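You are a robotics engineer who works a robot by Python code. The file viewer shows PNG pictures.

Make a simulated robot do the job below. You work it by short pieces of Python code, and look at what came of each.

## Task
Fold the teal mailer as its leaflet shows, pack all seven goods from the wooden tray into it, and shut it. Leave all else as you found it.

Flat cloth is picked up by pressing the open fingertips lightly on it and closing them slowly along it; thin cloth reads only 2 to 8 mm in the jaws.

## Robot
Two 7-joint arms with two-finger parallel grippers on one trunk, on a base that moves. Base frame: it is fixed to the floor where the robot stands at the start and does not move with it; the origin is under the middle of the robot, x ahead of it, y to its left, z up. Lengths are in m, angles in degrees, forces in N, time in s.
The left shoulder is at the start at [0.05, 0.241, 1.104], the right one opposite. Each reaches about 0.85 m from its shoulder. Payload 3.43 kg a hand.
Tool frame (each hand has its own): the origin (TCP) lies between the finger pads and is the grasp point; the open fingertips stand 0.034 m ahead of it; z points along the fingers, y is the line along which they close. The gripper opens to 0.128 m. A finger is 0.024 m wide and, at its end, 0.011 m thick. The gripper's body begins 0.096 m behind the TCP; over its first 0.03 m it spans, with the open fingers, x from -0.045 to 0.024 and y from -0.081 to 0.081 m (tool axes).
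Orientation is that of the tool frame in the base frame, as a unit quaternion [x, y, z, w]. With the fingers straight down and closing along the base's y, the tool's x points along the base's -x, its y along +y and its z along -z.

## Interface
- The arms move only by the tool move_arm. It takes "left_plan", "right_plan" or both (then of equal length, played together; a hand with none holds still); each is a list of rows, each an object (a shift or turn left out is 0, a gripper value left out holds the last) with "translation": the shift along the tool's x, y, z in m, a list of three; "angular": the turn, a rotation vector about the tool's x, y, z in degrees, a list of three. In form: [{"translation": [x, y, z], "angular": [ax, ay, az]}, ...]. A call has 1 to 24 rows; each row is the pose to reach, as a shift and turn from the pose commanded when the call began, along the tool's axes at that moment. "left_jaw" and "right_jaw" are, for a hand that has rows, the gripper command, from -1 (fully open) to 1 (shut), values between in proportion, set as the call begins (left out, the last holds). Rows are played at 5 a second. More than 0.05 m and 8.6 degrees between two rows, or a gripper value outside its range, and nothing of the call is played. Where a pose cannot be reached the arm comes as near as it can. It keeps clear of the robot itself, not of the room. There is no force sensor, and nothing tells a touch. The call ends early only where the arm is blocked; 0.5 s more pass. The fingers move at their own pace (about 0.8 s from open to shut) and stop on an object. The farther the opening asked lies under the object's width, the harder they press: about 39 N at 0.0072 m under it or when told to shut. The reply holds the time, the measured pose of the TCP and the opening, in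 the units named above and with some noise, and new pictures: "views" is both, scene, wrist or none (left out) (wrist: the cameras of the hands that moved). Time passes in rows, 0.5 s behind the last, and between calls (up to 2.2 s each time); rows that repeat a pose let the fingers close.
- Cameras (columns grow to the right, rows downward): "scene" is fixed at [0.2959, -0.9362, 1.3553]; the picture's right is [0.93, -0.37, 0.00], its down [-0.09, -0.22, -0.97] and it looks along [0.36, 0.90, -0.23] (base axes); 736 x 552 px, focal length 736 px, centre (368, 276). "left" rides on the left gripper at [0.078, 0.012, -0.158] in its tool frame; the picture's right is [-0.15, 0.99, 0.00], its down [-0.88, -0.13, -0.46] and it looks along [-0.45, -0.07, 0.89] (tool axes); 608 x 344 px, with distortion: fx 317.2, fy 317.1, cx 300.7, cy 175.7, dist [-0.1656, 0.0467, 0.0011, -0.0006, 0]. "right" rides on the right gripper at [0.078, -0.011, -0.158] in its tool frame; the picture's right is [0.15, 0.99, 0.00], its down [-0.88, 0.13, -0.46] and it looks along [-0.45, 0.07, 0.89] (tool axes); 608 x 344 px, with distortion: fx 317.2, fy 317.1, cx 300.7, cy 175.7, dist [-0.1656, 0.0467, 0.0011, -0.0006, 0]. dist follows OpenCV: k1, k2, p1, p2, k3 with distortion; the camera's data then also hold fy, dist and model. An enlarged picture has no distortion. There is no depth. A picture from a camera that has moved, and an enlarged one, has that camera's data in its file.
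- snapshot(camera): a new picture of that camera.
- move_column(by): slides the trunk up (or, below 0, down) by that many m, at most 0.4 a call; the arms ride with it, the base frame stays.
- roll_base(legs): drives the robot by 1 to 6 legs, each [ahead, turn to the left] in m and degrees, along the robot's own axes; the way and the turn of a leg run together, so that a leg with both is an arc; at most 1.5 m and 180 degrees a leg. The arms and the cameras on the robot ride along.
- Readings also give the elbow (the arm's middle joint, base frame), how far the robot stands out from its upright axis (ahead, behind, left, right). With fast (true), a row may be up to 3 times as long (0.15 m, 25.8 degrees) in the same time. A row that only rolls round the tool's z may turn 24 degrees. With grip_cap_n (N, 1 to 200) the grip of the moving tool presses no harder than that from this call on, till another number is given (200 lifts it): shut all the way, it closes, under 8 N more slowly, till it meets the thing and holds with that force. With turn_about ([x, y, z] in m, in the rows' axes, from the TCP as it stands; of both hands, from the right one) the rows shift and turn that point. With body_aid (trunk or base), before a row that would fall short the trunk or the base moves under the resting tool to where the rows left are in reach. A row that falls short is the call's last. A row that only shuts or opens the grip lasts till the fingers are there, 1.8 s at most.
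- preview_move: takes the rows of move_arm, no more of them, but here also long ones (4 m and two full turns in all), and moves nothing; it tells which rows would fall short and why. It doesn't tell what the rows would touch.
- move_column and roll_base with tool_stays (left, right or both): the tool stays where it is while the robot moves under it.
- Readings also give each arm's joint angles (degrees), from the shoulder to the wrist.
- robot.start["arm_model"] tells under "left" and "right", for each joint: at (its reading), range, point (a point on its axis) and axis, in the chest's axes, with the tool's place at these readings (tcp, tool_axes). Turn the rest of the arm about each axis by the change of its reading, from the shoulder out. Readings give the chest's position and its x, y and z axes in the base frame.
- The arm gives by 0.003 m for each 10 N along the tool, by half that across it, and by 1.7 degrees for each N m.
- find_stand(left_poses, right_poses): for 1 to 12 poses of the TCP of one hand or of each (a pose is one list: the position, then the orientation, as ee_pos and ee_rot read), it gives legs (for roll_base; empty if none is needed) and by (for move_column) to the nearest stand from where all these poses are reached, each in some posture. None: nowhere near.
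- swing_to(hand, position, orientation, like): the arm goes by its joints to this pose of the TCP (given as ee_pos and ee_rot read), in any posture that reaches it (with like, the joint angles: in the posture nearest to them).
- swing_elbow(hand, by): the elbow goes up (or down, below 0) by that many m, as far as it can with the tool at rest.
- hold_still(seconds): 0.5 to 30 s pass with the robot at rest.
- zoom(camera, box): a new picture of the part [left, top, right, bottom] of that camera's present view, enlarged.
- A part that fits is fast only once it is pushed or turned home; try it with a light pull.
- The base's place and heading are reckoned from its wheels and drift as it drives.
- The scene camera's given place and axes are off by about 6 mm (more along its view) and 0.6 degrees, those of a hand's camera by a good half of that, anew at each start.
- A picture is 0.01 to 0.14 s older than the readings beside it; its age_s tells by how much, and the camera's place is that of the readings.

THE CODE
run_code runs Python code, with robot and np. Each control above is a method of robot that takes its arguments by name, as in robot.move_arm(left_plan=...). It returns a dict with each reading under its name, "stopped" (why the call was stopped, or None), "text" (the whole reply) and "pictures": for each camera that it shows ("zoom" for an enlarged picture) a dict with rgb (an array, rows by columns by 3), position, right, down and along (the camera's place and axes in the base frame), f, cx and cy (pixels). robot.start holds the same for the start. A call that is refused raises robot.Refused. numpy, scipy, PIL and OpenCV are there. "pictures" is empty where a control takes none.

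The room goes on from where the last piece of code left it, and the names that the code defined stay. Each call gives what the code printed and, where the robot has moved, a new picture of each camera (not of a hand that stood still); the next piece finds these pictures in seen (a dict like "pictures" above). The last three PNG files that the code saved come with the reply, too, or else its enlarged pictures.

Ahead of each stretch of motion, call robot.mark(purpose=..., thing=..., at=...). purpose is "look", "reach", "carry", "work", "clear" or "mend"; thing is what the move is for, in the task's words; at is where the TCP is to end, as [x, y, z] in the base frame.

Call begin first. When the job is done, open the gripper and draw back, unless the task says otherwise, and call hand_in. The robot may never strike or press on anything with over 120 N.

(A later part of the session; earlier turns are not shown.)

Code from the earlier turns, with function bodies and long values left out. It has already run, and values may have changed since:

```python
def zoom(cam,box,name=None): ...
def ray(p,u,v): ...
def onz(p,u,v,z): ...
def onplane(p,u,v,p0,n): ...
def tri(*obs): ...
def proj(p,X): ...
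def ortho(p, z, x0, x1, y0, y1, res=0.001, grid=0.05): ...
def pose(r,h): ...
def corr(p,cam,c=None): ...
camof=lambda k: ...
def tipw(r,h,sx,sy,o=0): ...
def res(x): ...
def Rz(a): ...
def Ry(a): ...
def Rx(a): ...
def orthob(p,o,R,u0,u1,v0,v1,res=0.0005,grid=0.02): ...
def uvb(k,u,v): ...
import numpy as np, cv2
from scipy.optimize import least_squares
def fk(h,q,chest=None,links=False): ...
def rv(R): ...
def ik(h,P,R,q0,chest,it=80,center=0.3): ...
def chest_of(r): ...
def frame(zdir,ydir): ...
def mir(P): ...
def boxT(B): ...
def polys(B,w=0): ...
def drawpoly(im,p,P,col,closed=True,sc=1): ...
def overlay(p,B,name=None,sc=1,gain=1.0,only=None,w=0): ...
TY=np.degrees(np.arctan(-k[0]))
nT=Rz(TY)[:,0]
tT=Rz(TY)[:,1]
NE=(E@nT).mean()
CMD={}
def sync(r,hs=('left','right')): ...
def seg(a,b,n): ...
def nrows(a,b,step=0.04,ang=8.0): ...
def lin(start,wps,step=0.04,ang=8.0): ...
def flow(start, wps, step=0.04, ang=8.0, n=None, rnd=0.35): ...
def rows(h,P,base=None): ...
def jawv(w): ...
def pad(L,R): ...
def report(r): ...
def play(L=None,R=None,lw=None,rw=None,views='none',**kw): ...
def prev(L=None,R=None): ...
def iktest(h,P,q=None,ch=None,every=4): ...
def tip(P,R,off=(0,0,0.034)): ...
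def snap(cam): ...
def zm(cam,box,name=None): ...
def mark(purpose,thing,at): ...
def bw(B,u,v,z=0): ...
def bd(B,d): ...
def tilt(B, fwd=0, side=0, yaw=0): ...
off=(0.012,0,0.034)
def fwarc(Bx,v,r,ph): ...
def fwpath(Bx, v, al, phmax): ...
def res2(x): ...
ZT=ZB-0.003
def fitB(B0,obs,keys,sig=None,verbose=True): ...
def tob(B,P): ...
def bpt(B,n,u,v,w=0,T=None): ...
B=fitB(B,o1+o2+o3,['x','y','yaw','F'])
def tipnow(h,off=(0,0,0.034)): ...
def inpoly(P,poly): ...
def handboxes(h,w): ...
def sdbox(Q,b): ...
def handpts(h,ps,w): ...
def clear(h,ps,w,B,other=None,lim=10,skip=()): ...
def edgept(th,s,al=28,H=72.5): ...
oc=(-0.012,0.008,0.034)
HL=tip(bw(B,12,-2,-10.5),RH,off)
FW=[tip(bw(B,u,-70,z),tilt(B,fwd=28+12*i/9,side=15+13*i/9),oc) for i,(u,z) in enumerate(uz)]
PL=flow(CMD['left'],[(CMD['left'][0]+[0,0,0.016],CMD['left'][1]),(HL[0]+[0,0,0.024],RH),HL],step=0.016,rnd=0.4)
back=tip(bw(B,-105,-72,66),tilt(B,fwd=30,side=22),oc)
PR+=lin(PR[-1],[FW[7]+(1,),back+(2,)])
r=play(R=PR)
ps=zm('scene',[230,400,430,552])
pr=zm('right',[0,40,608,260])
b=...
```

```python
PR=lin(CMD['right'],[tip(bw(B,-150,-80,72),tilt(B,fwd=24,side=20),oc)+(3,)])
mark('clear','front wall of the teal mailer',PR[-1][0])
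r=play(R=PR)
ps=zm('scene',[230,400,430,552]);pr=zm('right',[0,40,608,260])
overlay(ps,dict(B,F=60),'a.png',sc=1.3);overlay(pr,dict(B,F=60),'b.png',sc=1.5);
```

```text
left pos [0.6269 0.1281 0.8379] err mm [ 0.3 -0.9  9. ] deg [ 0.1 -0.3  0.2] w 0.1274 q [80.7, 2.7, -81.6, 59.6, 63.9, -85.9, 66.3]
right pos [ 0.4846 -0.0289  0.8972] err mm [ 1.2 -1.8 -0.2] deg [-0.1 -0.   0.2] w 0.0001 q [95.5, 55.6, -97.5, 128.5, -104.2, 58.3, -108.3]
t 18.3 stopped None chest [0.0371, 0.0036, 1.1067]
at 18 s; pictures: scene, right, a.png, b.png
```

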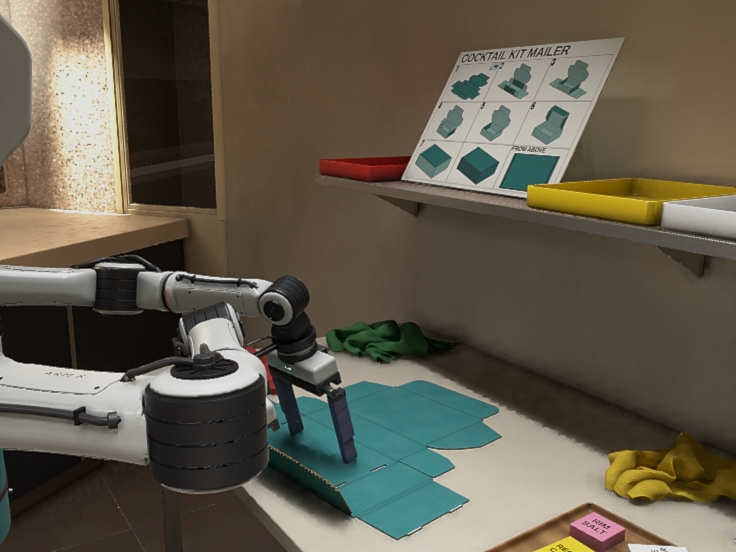

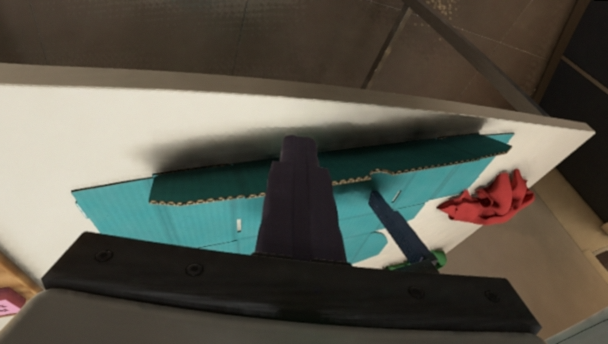

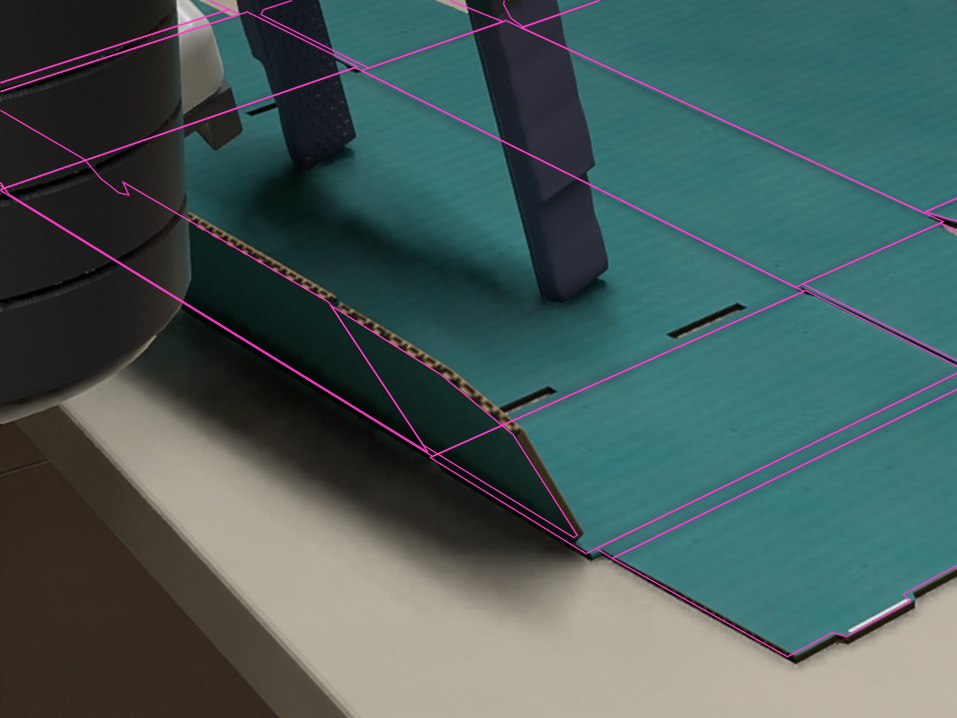

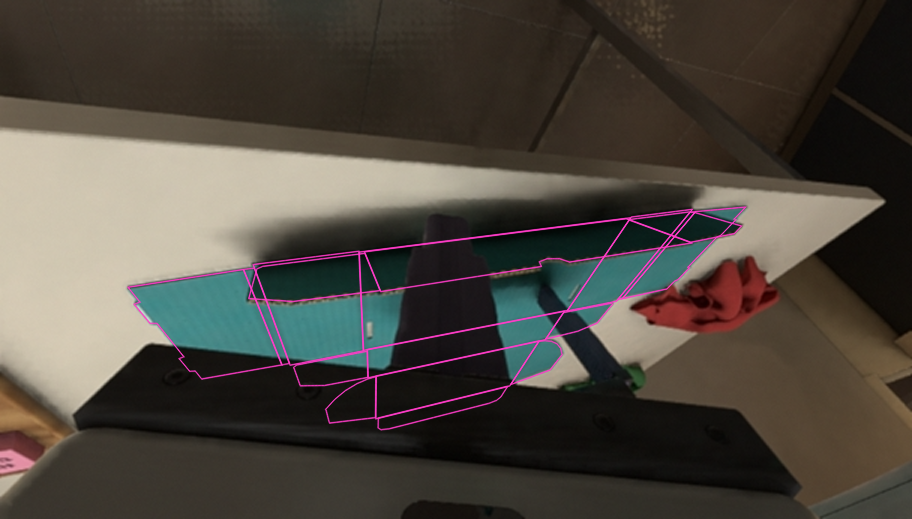

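```python
B['F']=62
def tipcorners(w,which=(1,-1)):
    return np.array([[sx*0.012,sy*(w/2+o),0.034] for sy in which for o in (0,0.0105) for sx in (1,-1)])
def push(Bx,n,u,v,R,w=0,which=(1,-1),side=-1,gap=0):
    # fingertip centred over point (u,v) of panel n, its foremost corner touching the outside (side -1) or inside (+1)
    T=boxT(Bx);N=T[n][0][:,2]*side;P=bpt(Bx,n,u,v,-3 if side<0 else 0,T=T)
    C=tipcorners(w,which)@R.T;c=C.mean(0);d=((C-c)@N).min()
    return (P+N*(gap/1e3-d)-c,R)
angs=[75,90,105,120,133,145,155,164,172]
FW2=[push(dict(B,F=a),'F',-79.5-(50 if a<130 else 56),-85,tilt(B,fwd=min(40,24+(a-62)*0.3),side=min(30,20+(a-62)*0.2))) for a in angs]
for a,f in zip(angs,FW2): print(a,tob(B,f[0]+f[1]@np.array([0,0,0.034])).round(0),clear('right',f,0,dict(B,F=a),('left',pose(r,'left'),0.128),lim=6),clear('left',pose(r,'left'),0.128,dict(B,F=a),skip=('base',))[2:])
PR=lin(CMD['right'],[FW2[0]+(2,)]+[f+(1,) for f in FW2[1:]]);prev(R=PR);
```

```text
75 [-106.  -85.   43.] [(0.5, 'tip+', 'F'), (1.4, 'tip-', 'F')] []
90 [-91. -85.  48.] [(0.0, 'tip+', 'F'), (0.0, 'tip-', 'F')] []
105 [-76. -85.  49.] [(0.7, 'tip-', 'F'), (1.7, 'tip+', 'F')] []
120 [-62. -85.  46.] [(0.9, 'tip-', 'F'), (3.1, 'tip+', 'F')] []
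133 [-46. -85.  44.] [(0.3, 'tip-', 'F'), (3.6, 'tip+', 'F')] []
145 [-37. -85.  35.] [(-0.0, 'tip-', 'F'), (4.5, 'tip+', 'F')] []
155 [-32. -85.  30.] [(0.3, 'tip-', 'F'), (5.5, 'tip+', 'F')] []
164 [-28. -85.  24.] [(0.8, 'tip-', 'F'), (5.6, 'tip+', 'F')] []
172 [-26. -85.  18.] [(1.2, 'tip-', 'F'), (5.6, 'tip+', 'F'), (20.2, 'body', 'other house'), (20.4, 'tip+', 'other fin-'), (20.4, 'tip+', 'other tip-')] []
every row is in reach
at 18 s; pictures: scene
```

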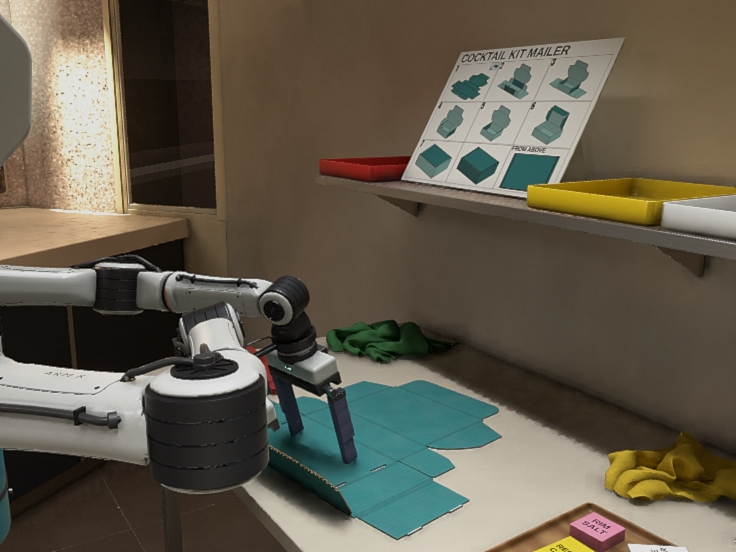

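```python
mark('work','front wall of the teal mailer',FW2[-1][0])
r=play(R=lin(CMD['right'],[FW2[0]+(2,)]+[f+(1,) for f in FW2[1:6]]))
overlay(zm('scene',[230,400,430,552]),dict(B,F=145),'a.png',sc=1.3)
e=pose(r,'right')[0]-CMD['right'][0]
if np.linalg.norm(e-[0.0007,-0.0012,0.0002])<0.003 and not r['stopped']:
    f=push(dict(B,F=169),'F',-79.5-56,-85,FW2[-1][1])
    r=play(R=lin(CMD['right'],[FW2[6]+(1,),FW2[7]+(1,),f+(1,)]))
    overlay(zm('scene',[230,400,430,552]),dict(B,F=169),'b.png',sc=1.3)
```

```text
left pos [0.6294 0.1275 0.8406] err mm [ 2.8 -1.5 11.7] deg [ 0.2 -0.6  0.4] w 0.128 q [80.6, 2.6, -81.7, 59.4, 63.7, -85.6, 66.5]
right pos [0.5883 0.0117 0.863 ] err mm [-3.8 -1.7  1.6] deg [0.3 0.1 0.2] w 0.0001 q [81.6, 50.7, -96.7, 112.9, -128.3, 37.2, -99.3]
t 20.2 stopped None chest [0.0378, 0.0024, 1.1065]
at 20 s; pictures: scene, right, a.png
```

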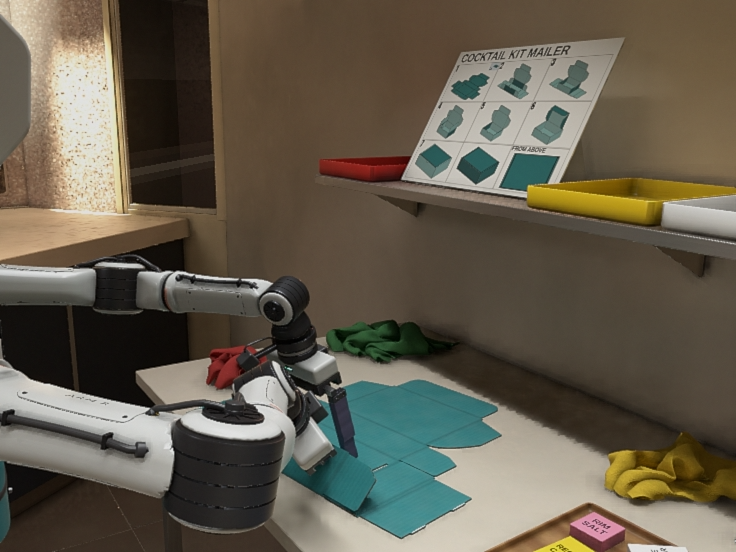

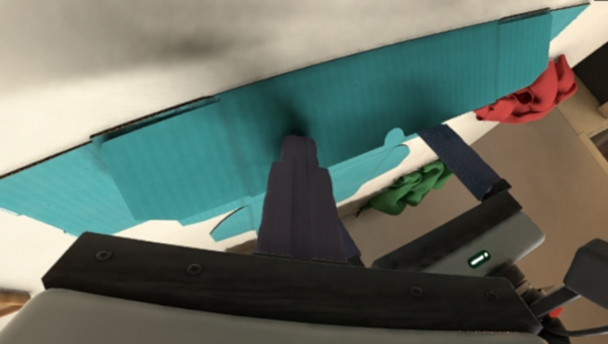

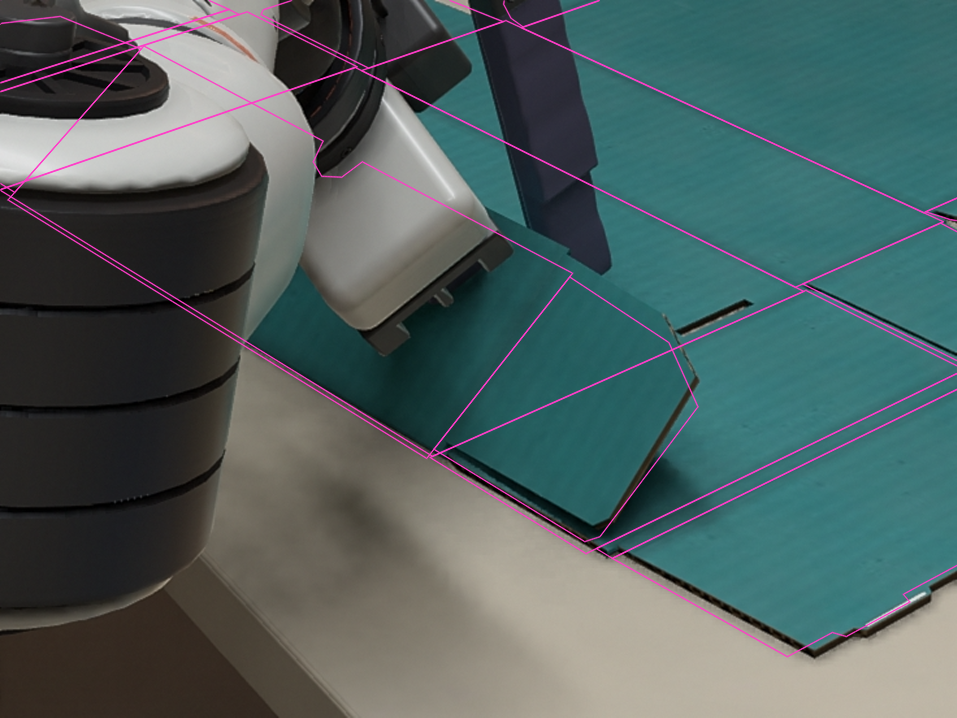

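```python
ps=zm('scene',[230,400,430,552])
ob=[(ps,1.3,'iR',(-73.5,-272.5),(815,652)),(ps,1.3,'base',(58,-114),(745,299)),(ps,1.3,'eFR',(-134,-193.5,-3),(695,379)),(ps,1.3,'eFR',(-147,-169,-3),(662,314)),(ps,1.3,'F',(-152,-119.5,-3),(573,250)),(ps,1.3,'oR',(-80.5,-196),(607,553))]
b=fitB(dict(B,F=138),ob,['x','y','yaw','F']);print(tob(B,[b['x'],b['y'],b['z']]))
p,R=CMD['right']
PR=[(p+bd(B,[-0.007,0,0.003]),R)]
mark('work','front wall of the teal mailer',PR[-1][0])
r=play(R=PR*14)
out=tip(bw(B,-135,-85,76),tilt(B,fwd=26,side=20),oc)
mark('clear','front wall of the teal mailer',out[0])
r=play(R=flow(CMD['right'],[tip(bw(B,-75,-85,66),tilt(B,fwd=36,side=26),oc),out],n=5))
ps=zm('scene',[230,400,430,552]);pr=zm('right',[0,40,608,260])
overlay(ps,dict(b,F=67),'a.png',sc=1.3);overlay(pr,dict(b,F=67),'b.png',sc=1.5);
```

```text
{'x': 614.4, 'y': 124.7, 'yaw': 22.1, 'F': 136.0} res mm [-0.5, -0.4, 0.8, -0.4, 1.2, 1.5, 1.0, 0.9, -2.6, -0.8, 0.2, -0.8]
[ 1.9338 -1.6113  0.    ]
left pos [0.6294 0.1275 0.8406] err mm [ 2.8 -1.5 11.7] deg [ 0.2 -0.6  0.4] w 0.128 q [80.6, 2.6, -81.7, 59.4, 63.7, -85.6, 66.5]
right pos [0.5853 0.0102 0.8661] err mm [-0.3 -0.7  1.7] deg [ 0.3 -0.2  0.1] w 0.0001 q [81.6, 51.4, -96.4, 114.2, -129.1, 37.7, -98.6]
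t 23.2 stopped None chest [0.0381, 0.0026, 1.1065]
left pos [0.6295 0.1275 0.8406] err mm [ 2.9 -1.5 11.7] deg [ 0.2 -0.5  0.4] w 0.128 q [81.2, 2.7, -82.2, 59.6, 64.5, -85.6, 66.6]
right pos [ 0.4976 -0.028   0.9011] err mm [-0.7 -1.6  0.6] deg [ 0.1 -0.   0.1] w 0.0001 q [95.5, 55.8, -97.4, 127.4, -105.7, 57.3, -108.4]
t 24.7 stopped None chest [0.0388, 0.0041, 1.1041]
at 25 s; pictures: scene, right, a.png, b.png
```

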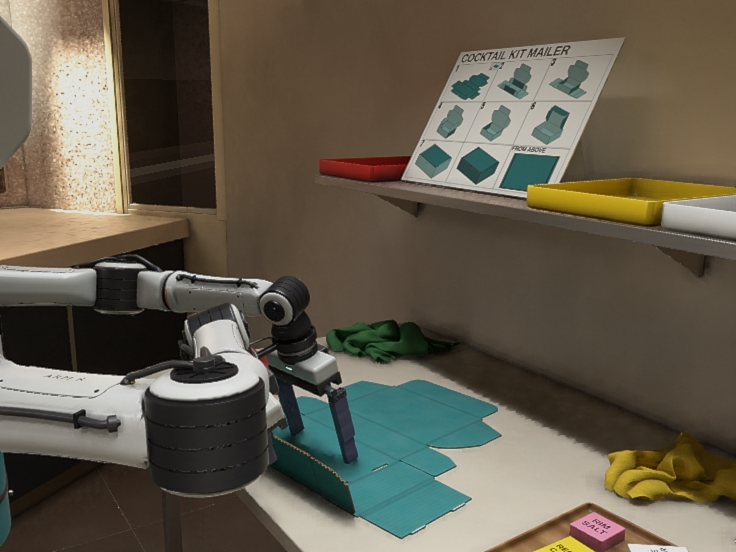

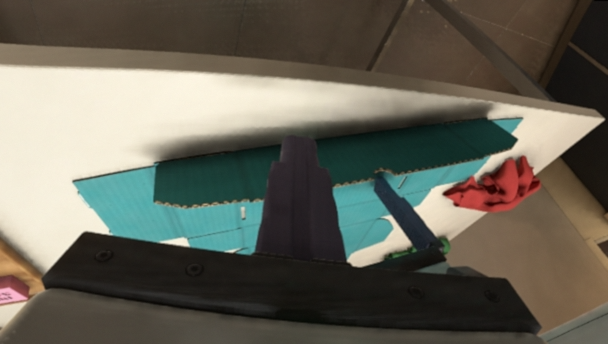

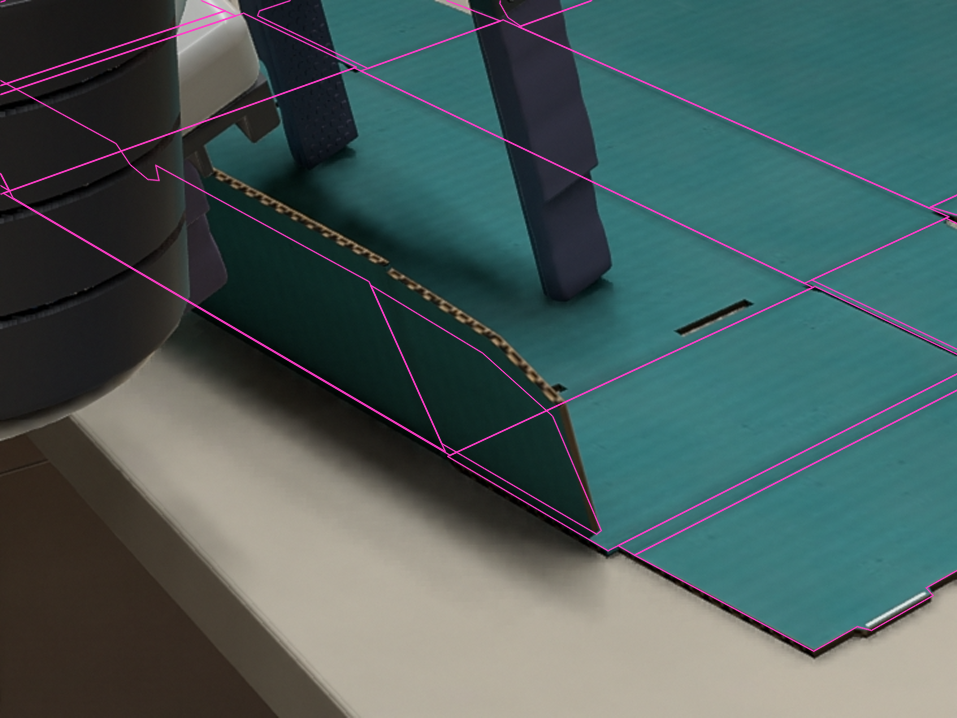

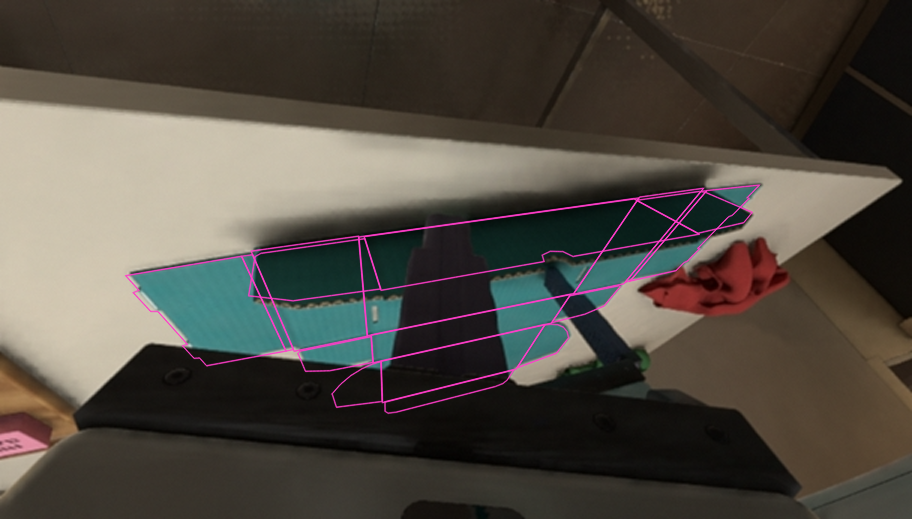

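```python
pl=zm('left',[0,0,608,344]);ps2=zm('scene',[250,360,520,552])
b=fitB(dict(b,F=72),[(ps,1.3,'eFR',(-134,-193.5,-1.5),(562,400)),(ps,1.3,'eFR',(-147,-169,-1.5),(497,336)),(ps,1.3,'F',(-152,-119.5,-1.5),(387,262))],['F'])
overlay(pl,b,'a.png',sc=1.6);overlay(ps2,b,'b.png',sc=1.4);
```

```text
{'F': 74.3} res mm [1.1, 1.2, 0.9, 0.5, 0.2, 1.1]
at 25 s; pictures: a.png, b.png
```

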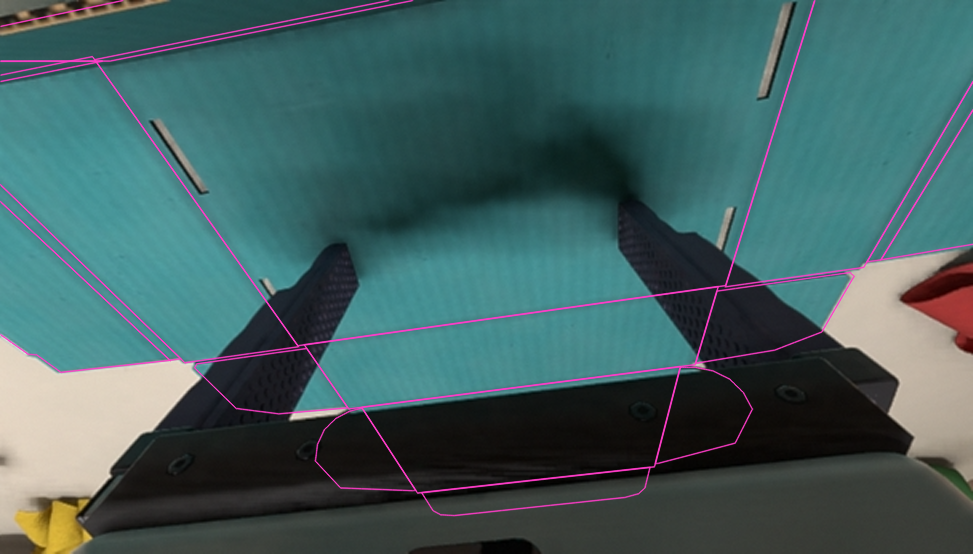

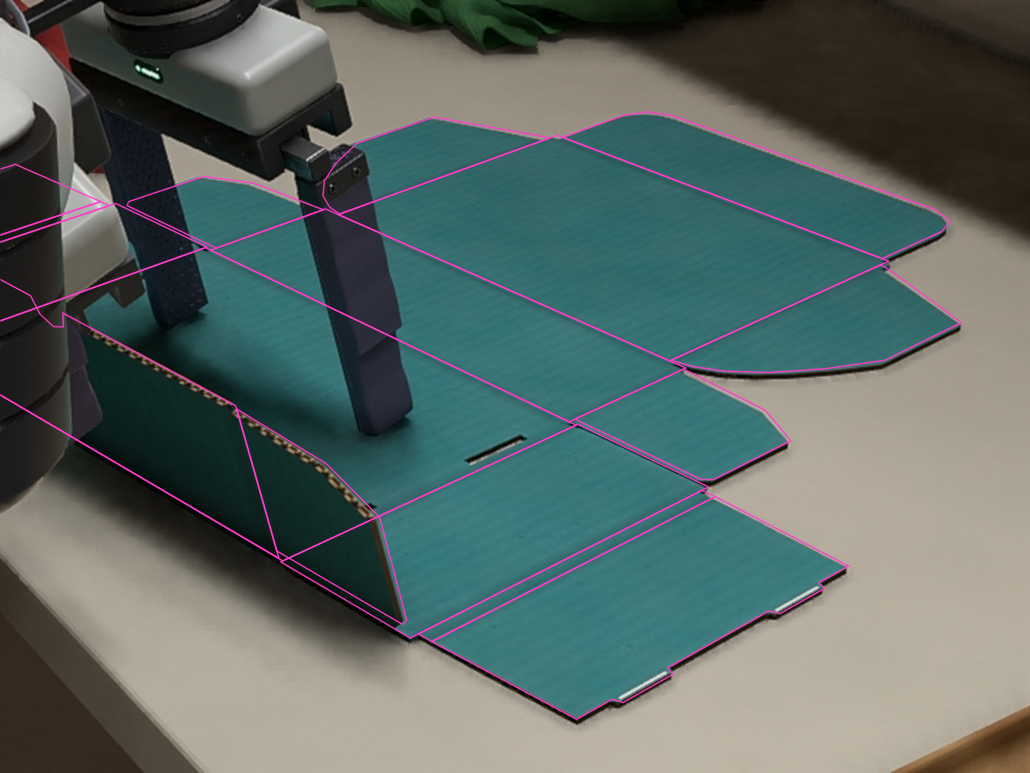

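```python
B=dict(b,F=73.5)
c=nT*(NE+0.0545)+tT*0.015;B2=dict(B,x=c[0],y=c[1],yaw=TY)
def gripF(Bx,v,s_tip,side=0):
    T=boxT(Bx);e=T['F'][0]@np.array([1.,0,0]);vv=T['F'][0]@np.array([0,1.,0]);N=T['F'][0][:,2]
    z=e*np.cos(np.radians(side))+vv*np.sin(np.radians(side))
    R=frame(z,N);return tip(bpt(Bx,'F',-79.5-s_tip,v,-1.5,T=T),R)
GL=gripF(B,45,24,side=-10);GLup=gripF(B,50,92,side=-10)
PL=flow(CMD['left'],[(CMD['left'][0]+np.array([0,0,0.075])+bd(B,[0,0.02,0]),Rz(-25)@CMD['left'][1]),(GLup[0]+[0,0,0.012]+bd(B,[0.02,0,0]),Rz(12)@GLup[1]),GLup,GL],step=0.03)
RI=tilt(B2,fwd=8,side=63)
PR=flow(CMD['right'],[tip(bw(B,-130,-190,110),tilt(B2,fwd=15,side=35)),tip(bw(B2,60,-220,110),tilt(B2,fwd=10,side=52)),tip(bw(B2,125,-220,55),RI)],n=len(PL))
print(len(PL),len(PR));L_,R_,n=pad(PL,PR)
for i in range(n): print(i,clear('left',L_[i],0.04 if i>3 else 0.128,B,('right',R_[i],0),skip=('base',) if i<1 else ()),clear('right',R_[i],0,B))
prev(PL,PR);q=iktest('left',PL,every=6);qr=iktest('right',PR,every=6)
iktest('right',[tip(bw(B2,122,-100,28),tilt(B2,fwd=8,side=65)),tip(bw(B2,80,-100,55),tilt(B2,fwd=0,side=65)),tip(bw(B2,50,-100,47),tilt(B2,fwd=0,side=65))],qr,every=1)
```

```text
14 14
0 [] []
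1 [] []
2 [] []
3 [] []
4 [] []
5 [] []
6 [] []
7 [] []
8 [] []
9 [] []
10 [] []
11 [] []
12 [] []
13 [] []
right hand would fall short: row 13, 14 (row 13: joint 7 at its end (1 is at the shoulder); short by 0.004 m and 0.0 degrees; another posture of the arm reaches the last pose; with body_aid the robot looks for a place from which the rows are in reach)
0 [ 83.   6. -84.  63.  69. -85.  60.] e 0.0000 a 0.0 margin 29 elbow [0.34 0.32 1.07]
6 [ 96.  19. -91.  89.  81. -83.  27.] e 0.0000 a 0.0 margin 32 elbow [0.32 0.39 1.14]
12 [ 95.  26. -95. 107.  76. -77.   3.] e 0.0000 a 0.0 margin 37 elbow [0.3  0.42 1.13]
13 [ 91.  25. -96. 105.  73. -75.   2.] e 0.0000 a 0.0 margin 39 elbow [0.3  0.42 1.11]
0 [  93.   59.  -93.  125. -100.   57. -115.] e 0.0000 a 0.0 margin 19 elbow [ 0.36 -0.44  1.11]
6 [  75.   65.  -69.   98.  -68.   65. -148.] e 0.0000 a 0.0 margin 24 elbow [ 0.33 -0.46  1.07]
12 [  51.   25.   -6.   52.  -97.   98. -172.] e 0.0063 a 1.5 margin 0 elbow [ 0.39 -0.3   0.94]
13 [  50.   25.   -6.   45.  -95.   96. -172.] e 0.0392 a 9.2 margin 0 elbow [ 0.38 -0.31  0.94]
0 [  49.   16.  -16.   51.  -93.   84. -172.] e 0.0017 a 0.4 margin 0 elbow [ 0.38 -0.26  0.92]
1 [  51.   21.  -24.   56.  -84.   89. -168.] e 0.0000 a 0.0 margin 4 elbow [ 0.39 -0.28  0.93]
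2 [  45.   26.  -26.   67.  -79.   85. -164.] e 0.0000 a 0.0 margin 8 elbow [ 0.37 -0.31  0.92]
at 25 s; pictures: scene
```

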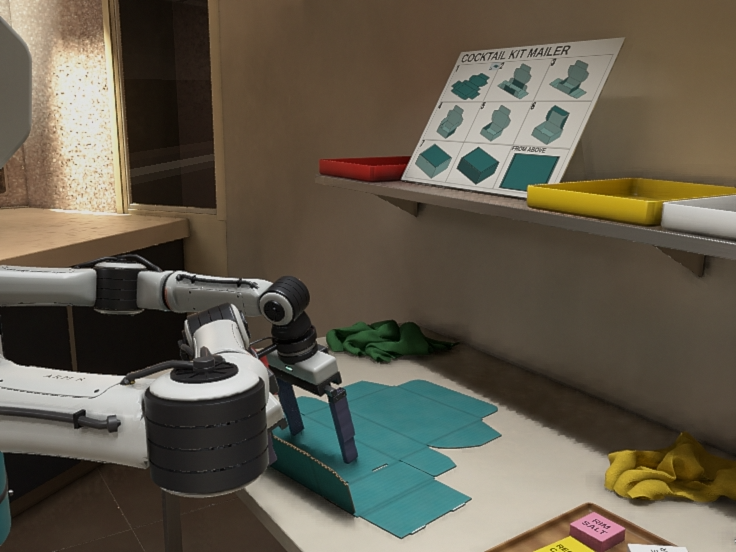

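```python
RI=tilt(B2,fwd=8,side=62,yaw=-22)
PR=flow(CMD['right'],[tip(bw(B,-130,-190,110),tilt(B2,fwd=15,side=35,yaw=-8)),tip(bw(B2,60,-215,110),tilt(B2,fwd=10,side=52,yaw=-18)),tip(bw(B2,125,-215,58),RI)],n=len(PL))
prev(PL,PR);qr=iktest('right',PR,every=6)
print([clear('right',p,0,B) for p in PR])
HLp=tip(bw(B2,-17,103,0),tilt(B2,side=-55,yaw=-90),off)
for a in (35,50,70,90,110,125,134):
    Bx=dict(B2,B=a,lid=max(0,(a-90)*0.17))
    f=push(Bx,'B',79.5+52,-101,tilt(B2,fwd=max(0,8-(a-35)*0.25),side=63,yaw=-22))
    print(a,tob(B2,f[0]+f[1]@np.array([0,0,0.034])).round(0),clear('right',f,0,Bx,lim=8),clear('left',HLp,0.052,Bx,skip=('base',),lim=12)[2:],ik('right',*f,qr,chest_of(r))[0].round(0))
iktest('left',[HLp],q)
```

```text
every row is in reach
0 [  93.   59.  -93.  125.  -99.   58. -114.] e 0.0000 a 0.0 margin 19 elbow [ 0.36 -0.44  1.11]
6 [  77.   65.  -71.   99.  -68.   65. -136.] e 0.0000 a 0.0 margin 36 elbow [ 0.33 -0.46  1.08]
12 [  62.   41.  -50.   54.  -61.   80. -153.] e 0.0000 a 0.0 margin 19 elbow [ 0.39 -0.37  1.  ]
13 [  64.   34.  -47.   40.  -62.   84. -159.] e 0.0000 a 0.0 margin 13 elbow [ 0.4  -0.33  1.  ]
[[], [], [], [], [], [], [], [], [], [], [], [], [], []]
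35 [ 130. -100.   15.] [(-9.8, 'fin-', 'eBR'), (-6.7, 'tip+', 'eBR'), (-6.6, 'tip+', 'B'), (-6.3, 'fin+', 'eBR'), (-4.8, 'tip-', 'eBR'), (-4.4, 'body', 'table'), (-4.4, 'tip-', 'B'), (0.8, 'fin+', 'flR')] [(11.1, 'tip+', 'oL'), (11.1, 'tip-', 'oL')] [  57.   24.  -44.   46.  -69.   73. -154.]
50 [ 124. -100.   28.] [(-9.6, 'fin-', 'eBR'), (-7.9, 'fin+', 'eBR'), (-6.8, 'tip+', 'B'), (-5.9, 'tip+', 'eBR'), (-4.9, 'tip-', 'eBR'), (-4.4, 'tip-', 'B'), (-1.2, 'fin+', 'flR'), (2.8, 'fin+', 'B')] [(11.1, 'tip+', 'oL'), (11.1, 'tip-', 'oL')] [  61.   23.  -46.   42.  -68.   78. -155.]
70 [ 110. -100.   42.] [(-9.0, 'fin-', 'eBR'), (-5.2, 'fin+', 'flR'), (-4.5, 'fin+', 'eBR'), (-4.3, 'tip-', 'eBR'), (-3.5, 'tip+', 'eBR'), (-2.8, 'tip+', 'B'), (-2.8, 'tip-', 'B'), (-0.3, 'tip+', 'flR')] [(11.1, 'tip+', 'oL'), (11.1, 'tip-', 'oL')] [  63.   23.  -48.   41.  -66.   82. -155.]
90 [  96. -100.   50.] [(-2.2, 'fin-', 'eBR'), (-0.2, 'tip-', 'B'), (-0.1, 'tip-', 'eBR'), (3.9, 'tip+', 'eBR'), (4.0, 'fin+', 'eBR'), (4.0, 'tip+', 'B'), (6.4, 'tip+', 'flR'), (6.5, 'fin+', 'flR')] [(11.1, 'tip+', 'oL'), (11.1, 'tip-', 'oL')] [  60.   27.  -47.   50.  -66.   81. -150.]
110 [  78. -100.   53.] [(0.7, 'tip-', 'B'), (1.4, 'fin-', 'eBR'), (2.5, 'tip-', 'eBR'), (6.7, 'tip+', 'B')] [(5.6, 'body', 'flL'), (11.1, 'tip+', 'oL'), (11.1, 'tip-', 'oL')] [  57.   30.  -47.   58.  -65.   78. -147.]
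125 [  63. -100.   50.] [(0.3, 'tip-', 'B'), (3.9, 'fin-', 'eBR'), (4.1, 'tip-', 'eBR')] [(3.0, 'tip-', 'table'), (11.0, 'fin+', 'flL'), (11.1, 'tip+', 'oL'), (11.1, 'tip-', 'oL'), (11.9, 'fin+', 'eBL')] [  55.   33.  -46.   64.  -65.   77. -145.]
134 [  54. -100.   47.] [(0.2, 'tip-', 'B'), (4.8, 'tip-', 'eBR'), (5.0, 'fin-', 'eBR')] [(3.0, 'tip+', 'table'), (3.0, 'tip-', 'table'), (3.1, 'fin+', 'eBL'), (6.7, 'fin+', 'B'), (11.1, 'tip+', 'oL'), (11.1, 'tip-', 'oL')] [  53.   34.  -46.   67.  -66.   76. -144.]
0 [ 60.  54. -72.  88. 126. -60. -76.] e 0.0000 a 0.0 margin 38 elbow [0.17 0.52 1.01]
at 25 s; pictures: scene
```

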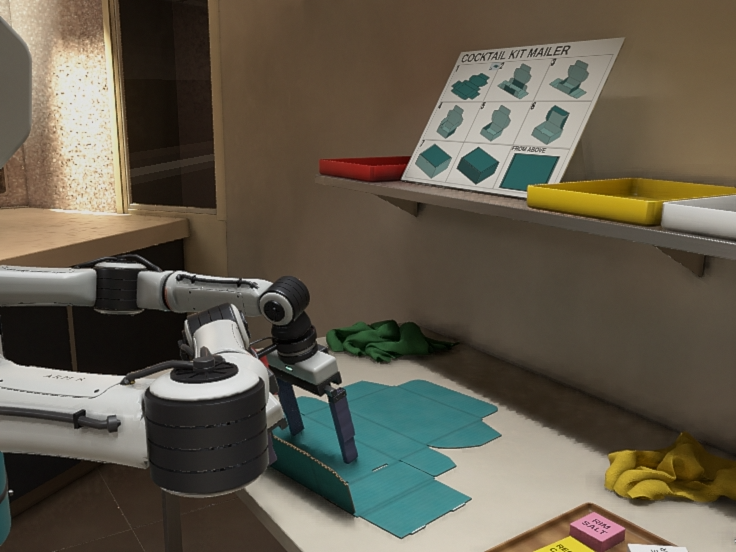

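```python
mark('reach','front wall of the teal mailer',GL[0])
r=play(PL,PR,lw=0.04)
overlay(zm('left',[0,0,608,344]),B,'a.png',sc=1.4);
```

```text
left pos [0.5064 0.1347 0.8568] err mm [-0.6 -1.1 -0.2] deg [ 0.1 -0.1  0.3] w 0.0404 q [82.1, 25.6, -86.0, 105.5, 66.8, -82.6, -0.1]
right pos [ 0.6943 -0.0947  0.8776] err mm [-0.4 -0.2  0.3] deg [0.  0.  0.4] w 0.0001 q [74.1, 38.2, -80.3, 40.0, -34.2, 76.8, -166.3]
t 28.6 stopped None chest [0.0395, 0.0039, 1.1073]
at 29 s; pictures: scene, right, left, a.png
```

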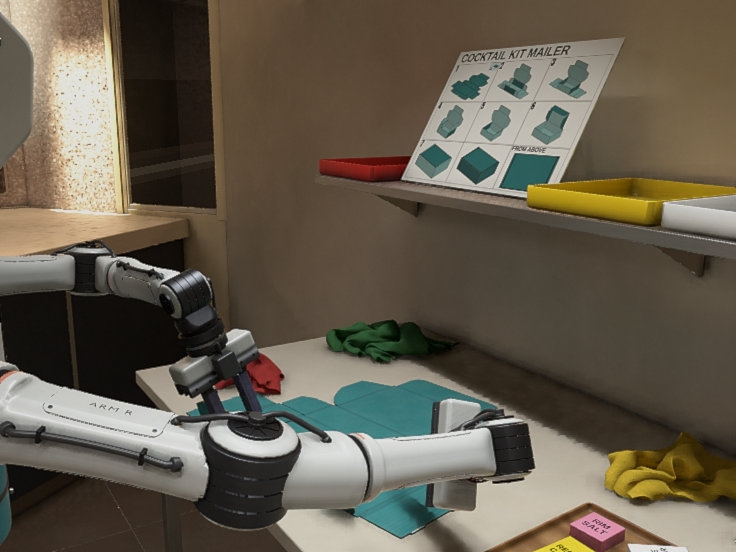

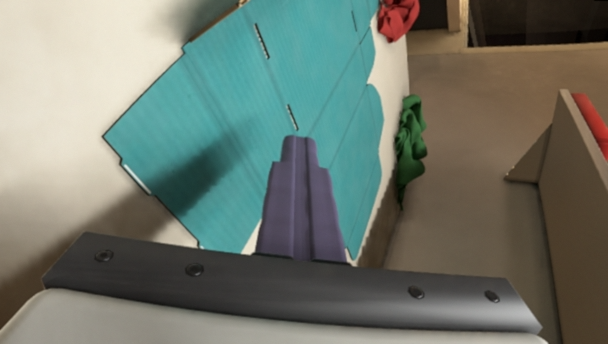

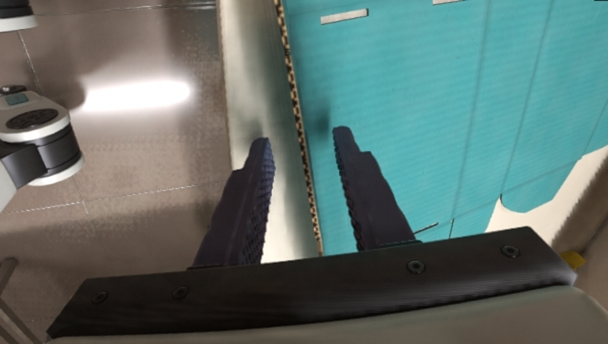

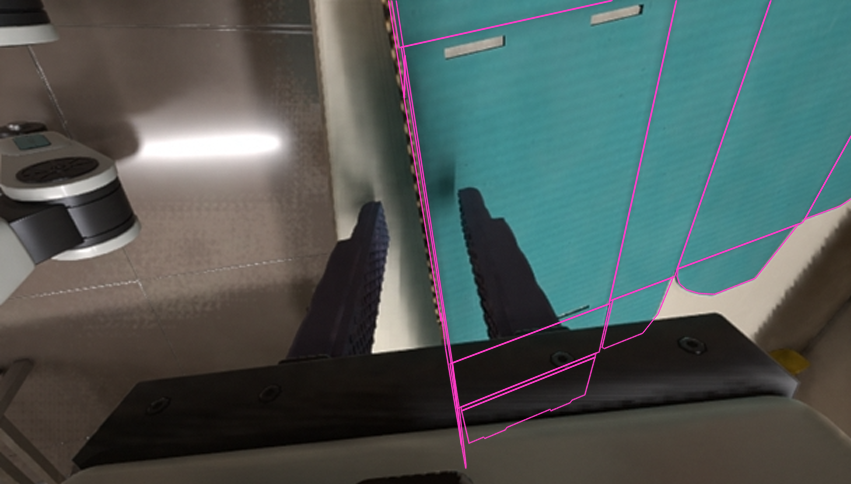

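```python
pl=zm('left',[0,0,608,344])
print([onz(pl,u/1.4,v/1.4,ZT)@nT for u,v in [(321,10),(326,120),(335,240),(342,340)]],NE)
def carry(ps,B0,B1_,n='F'):
    (R0,t0),(R1,t1)=boxT(B0)[n],boxT(B1_)[n];M=R1@R0.T
    return (M@(ps[0]-t0)+t1,M@ps[1])
mark('reach','front wall of the teal mailer',GL[0])
r=play(L=[CMD['left']],lw=0.0)
G2=carry(GL,B,B2)
PL=flow(CMD['left'],[(GL[0]+[0,0,0.003],GL[1]),(G2[0]+[0,0,0.003],G2[1]),G2],step=0.015,rnd=0.1)
prev(L=PL)
mark('carry','teal mailer',G2[0])
r=play(L=PL)
pl=zm('left',[0,0,608,344]);pr=zm('right',[0,0,608,344])
overlay(pl,B2,'a.png',sc=1.4);overlay(pr,B2,'b.png',sc=1.4);
```

```text
[np.float64(0.49165589623755607), np.float64(0.48899223566824296), np.float64(0.4870200487353025), np.float64(0.48427194553945196)] 0.48767689316864504
left pos [0.5076 0.1342 0.857 ] err mm [ 0.6 -1.6 -0. ] deg [ 0.2 -0.1  0.2] w 0.0025 q [82.2, 25.5, -86.0, 105.2, 66.8, -82.6, -0.3]
right pos [ 0.6947 -0.095   0.8774] err mm [-0.  -0.5  0.1] deg [0.  0.  0.4] w 0.0001 q [74.1, 38.0, -80.3, 39.7, -34.2, 76.9, -166.4]
t 29.4 stopped None chest [0.0396, 0.0039, 1.1073]
every row is in reach
left pos [0.4244 0.1516 0.8572] err mm [-0.6 -0.9  0.2] deg [0.  0.3 0.3] w 0.0025 q [82.6, 36.5, -86.7, 124.4, 68.6, -82.0, -2.5]
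right pos [ 0.6947 -0.0951  0.8774] err mm [-0.  -0.6  0.1] deg [0.  0.  0.4] w 0.0001 q [75.8, 38.5, -83.9, 40.3, -31.2, 76.3, -166.8]
t 31.1 stopped None chest [0.0406, 0.0036, 1.1015]
at 31 s; pictures: scene, left, a.png, b.png
```

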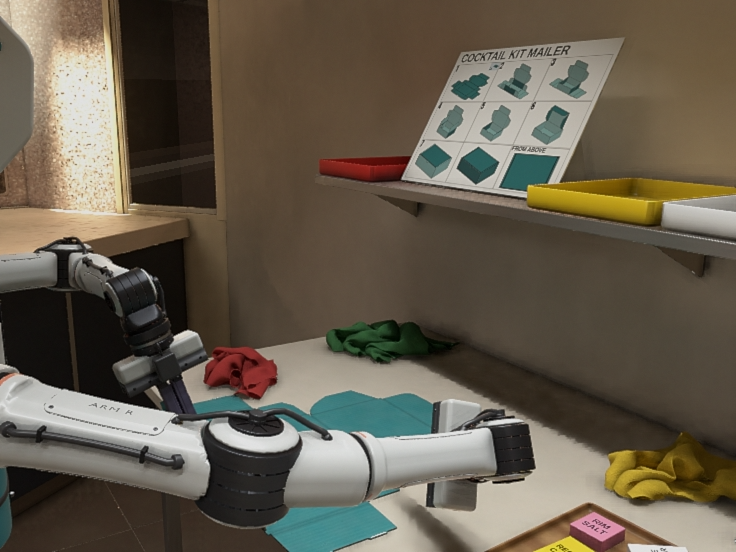

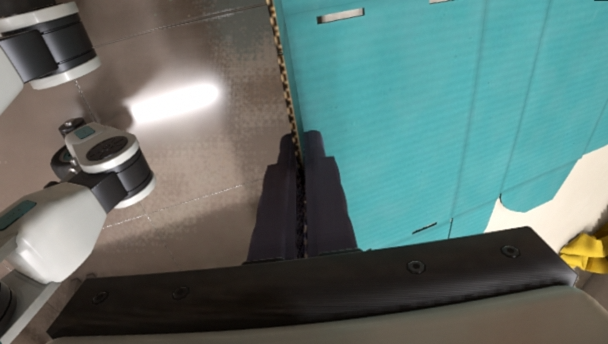

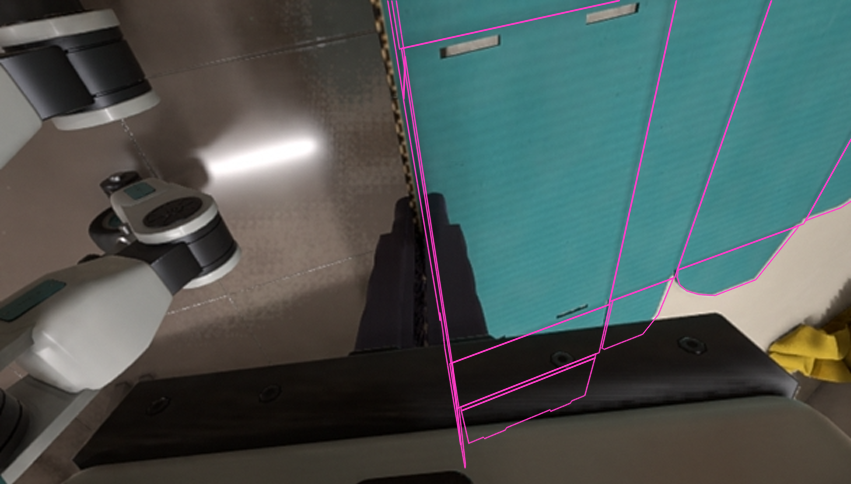

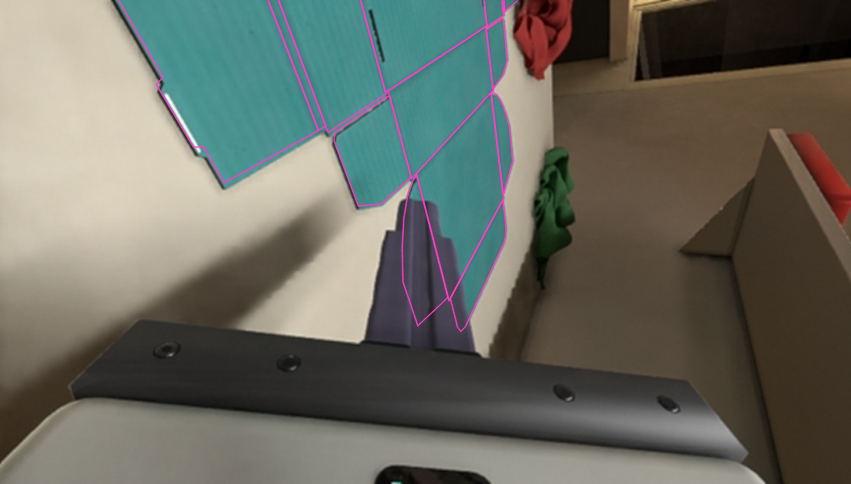

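```python
B=dict(B2)
def pitched(Bx,a,**kw):
    piv=bw(Bx,-54.5,0,-3);M=Rz(Bx['yaw'])@Ry(-a)@Rz(-Bx['yaw']);c=M@(bw(Bx,0,0,0)-piv)+piv
    return dict(Bx,x=c[0],y=c[1],z=c[2],R=M@Rz(Bx['yaw']),**kw)
Bp=pitched(B,23,F=81,B=-10,lid=-6)
print(clear('right',CMD['right'],0,Bp,lim=25),clear('right',CMD['right'],0,pitched(B,28),lim=25))
PL=[carry(G2,B,pitched(B,23*s,F=73.5+7.5*s)) for s in (0.2,0.4,0.6,0.8,1.0)]
prev(L=PL)
mark('work','teal mailer',PL[-1][0])
r=play(L=PL)
pl=zm('left',[0,0,608,344]);pr=zm('right',[0,0,608,344])
overlay(pl,Bp,'a.png',sc=1.4);overlay(pr,Bp,'b.png',sc=1.4);
```

```text
[(15.3, 'tip+', 'eBR'), (17.5, 'tip-', 'eBR')] [(21.4, 'tip+', 'eBR')]
every row is in reach
left pos [0.4127 0.1485 0.8442] err mm [ 0.1 -1.5  3.3] deg [ 0.1 -0.3  0.3] w 0.0025 q [78.6, 36.6, -94.1, 136.7, 42.3, -85.3, 9.7]
right pos [ 0.6943 -0.0949  0.8775] err mm [-0.4 -0.4  0.2] deg [0.  0.  0.4] w 0.0001 q [75.8, 38.5, -83.9, 40.3, -31.2, 76.3, -166.8]
t 32.4 stopped None chest [0.0402, 0.0036, 1.1015]
at 33 s; pictures: scene, left, a.png, b.png
```

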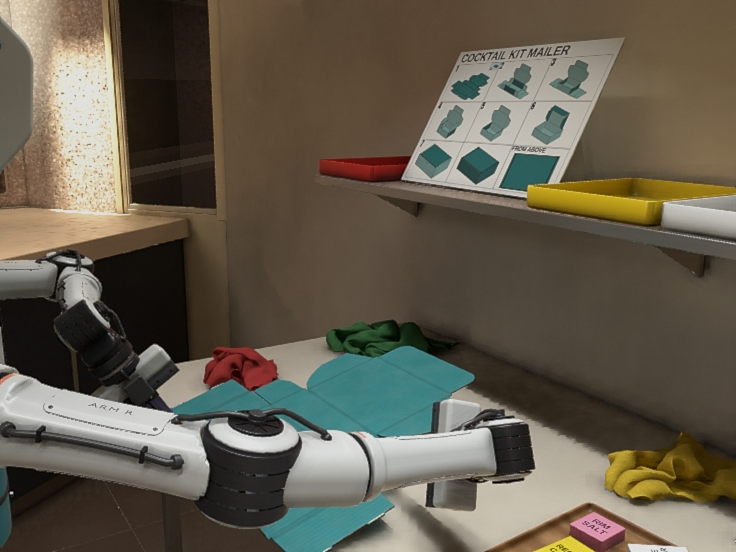

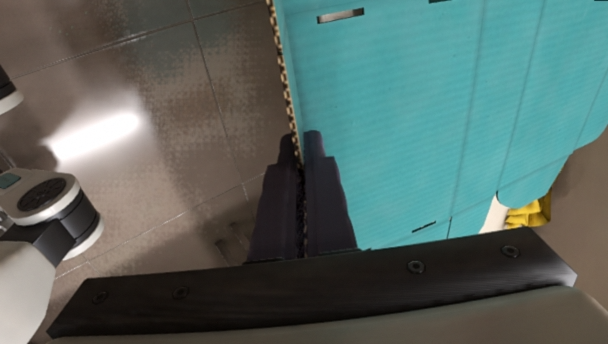

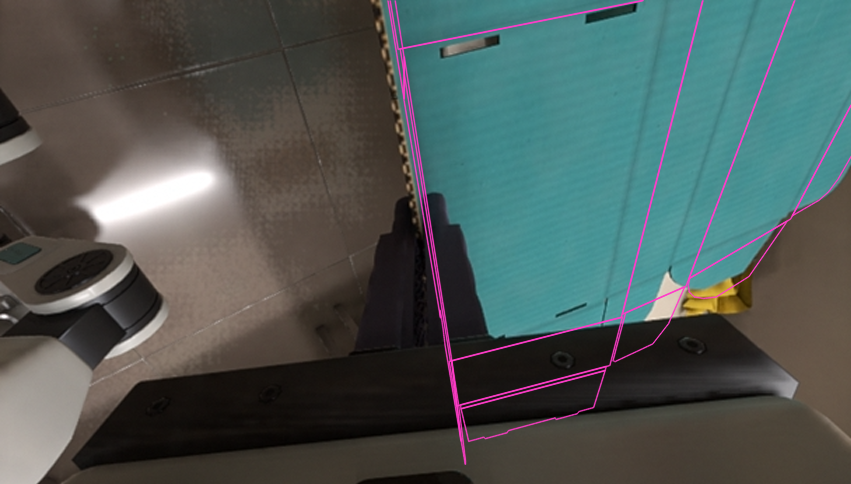

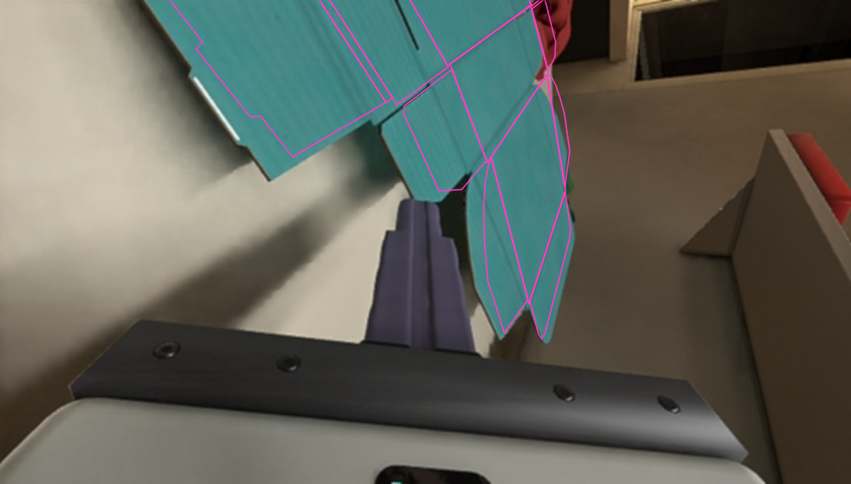

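```python
def fitgen(mk,x0,obs,names):
    x0=np.array(x0,float)
    def f(x):
        b=mk(x);T=boxT(b);r=[]
        for p,sc,n,uvw,px in obs:
            X=bpt(b,n,*uvw,T=T);d=np.linalg.norm(X-p['position'])
            r+=list((proj(p,X)[0]-((np.array(px)+0.5)/sc-0.5))*d/p['f']*1e3)
        return np.r_[r,(x-x0)*0.02]
    s=least_squares(f,x0);print(dict(zip(names,s.x.round(1))),s.fun[:-len(x0)].round(1).tolist());return mk(s.x)
def mk(x):
    c=bw(B,x[3],x[4]);return pitched(dict(B,x=c[0],y=c[1]),x[0],B=x[1],lid=x[2])
Bp=fitgen(mk,[16,-3,-2,0,0],[(pr,1.4,'iR',(73.5,-272.5),(271,179)),(pr,1.4,'eBR',(134,-193.5),(416,201)),(pr,1.4,'flR',(276,-174),(500,338)),(pr,1.4,'eBR',(86.5,-193.5),(383,135)),(pl,1.4,'B',(152,-119.5),(669,268)),(pl,1.4,'base',(58,-116),(586,307)),(pl,1.4,'base',(-58,116),(441,52))],['pitch','B','lid','du','dv'])
for n,u,v in [('B',135,-105),('eBR',134,-193.5),('eBR',100,-193.5),('flR',221,-174)]: print(n,tob(B,bpt(Bp,n,u,v,-3)))
for v,z in [(-190,30),(-150,28),(-102,28)]:
    ps_=tip(bw(B,128,v,z),tilt(B,fwd=8,side=62,yaw=-22));print(v,z,clear('right',ps_,0,Bp))
```

```text
{'pitch': np.float64(14.9), 'B': np.float64(-4.0), 'lid': np.float64(4.1), 'du': np.float64(1.7), 'dv': np.float64(0.4)} [0.0, -1.6, -1.9, 0.5, 0.0, -2.5, -1.7, -2.6, -0.6, 2.9, 4.2, -3.6, 4.1, 1.6]
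B [ 130.4582 -104.0991   41.6756]
eBR [ 129.481  -192.1566   41.4883]
eBR [  96.2555 -192.1566   35.1219]
flR [ 213.517  -172.7541   62.5522]
-190 30 [(-5.4, 'tip+', 'eBR'), (2.2, 'tip-', 'eBR')]
-150 28 [(-9.9, 'fin-', 'eBR'), (-6.8, 'tip+', 'eBR'), (-3.6, 'tip-', 'eBR'), (-3.5, 'fin+', 'eBR')]
-102 28 [(-9.7, 'fin-', 'eBR'), (-7.3, 'body', 'iR'), (-6.9, 'tip+', 'B'), (-6.4, 'tip+', 'eBR'), (-3.9, 'tip-', 'eBR'), (-2.6, 'fin+', 'eBR'), (-2.4, 'tip-', 'B'), (7.5, 'tip+', 'lid')]
at 33 s; pictures: none, as the robot has not moved
```

```python
Bq=pitched(dict(B,x=bw(B,1.7,0)[0],y=bw(B,1.7,0)[1]),25,B=-3,lid=0)
RI=tilt(B,fwd=2,side=63,yaw=-22)
for v,z in [(-205,34),(-170,29),(-135,28),(-102,28)]:
    ps_=tip(bw(B,132,v,z),RI);print(v,z,clear('right',ps_,0,Bq))
PL=[carry(G2,B,pitched(B,a,F=f)) for a,f in [(27,83),(31,85),(35,87.5)]]
print([tob(B,p[0]).round(1) for p in [CMD['left']]+PL])
PR=flow(CMD['right'],[tip(bw(B,130,-208,31),RI),tip(bw(B,132,-102,28),RI)],step=0.022,rnd=0.25)
print([tob(B,p+R@np.array([0,0,0.034])).round(0).tolist() for p,R in PR],[clear('right',p,0,Bq,lim=6)[:2] for p in PR])
prev(L=PL);prev(R=PR);
```

```text
-205 34 []
-170 29 [(9.2, 'body', 'table')]
-135 28 [(1.4, 'fin+', 'eBR'), (8.2, 'body', 'table'), (9.4, 'fin-', 'eBR')]
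-102 28 [(-7.0, 'fin+', 'eBR'), (-3.4, 'fin-', 'eBR'), (8.2, 'body', 'table'), (9.4, 'house', 'iR')]
[array([-108.1,   50.7,   37.4]), array([-109.2,   50.7,   34.7]), array([-110.1,   50.7,   32. ]), array([-110.4,   50.7,   29.6])]
[[128.0, -210.0, 41.0], [130.0, -196.0, 31.0], [131.0, -177.0, 30.0], [131.0, -159.0, 30.0], [131.0, -140.0, 29.0], [132.0, -121.0, 29.0], [132.0, -102.0, 28.0]] [[], [], [], [], [(1.6, 'fin+', 'eBR')], [(-2.9, 'fin+', 'eBR'), (2.6, 'fin-', 'eBR')], [(-7.0, 'fin+', 'eBR'), (-3.4, 'fin-', 'eBR')]]
every row is in reach
right hand would fall short: row 2, 3 (row 2: joint 7 at its end (1 is at the shoulder); short by 0.008 m and 1.0 degrees; another posture of the arm reaches the last pose; with body_aid the robot looks for a place from which the rows are in reach)
at 33 s; pictures: scene
```

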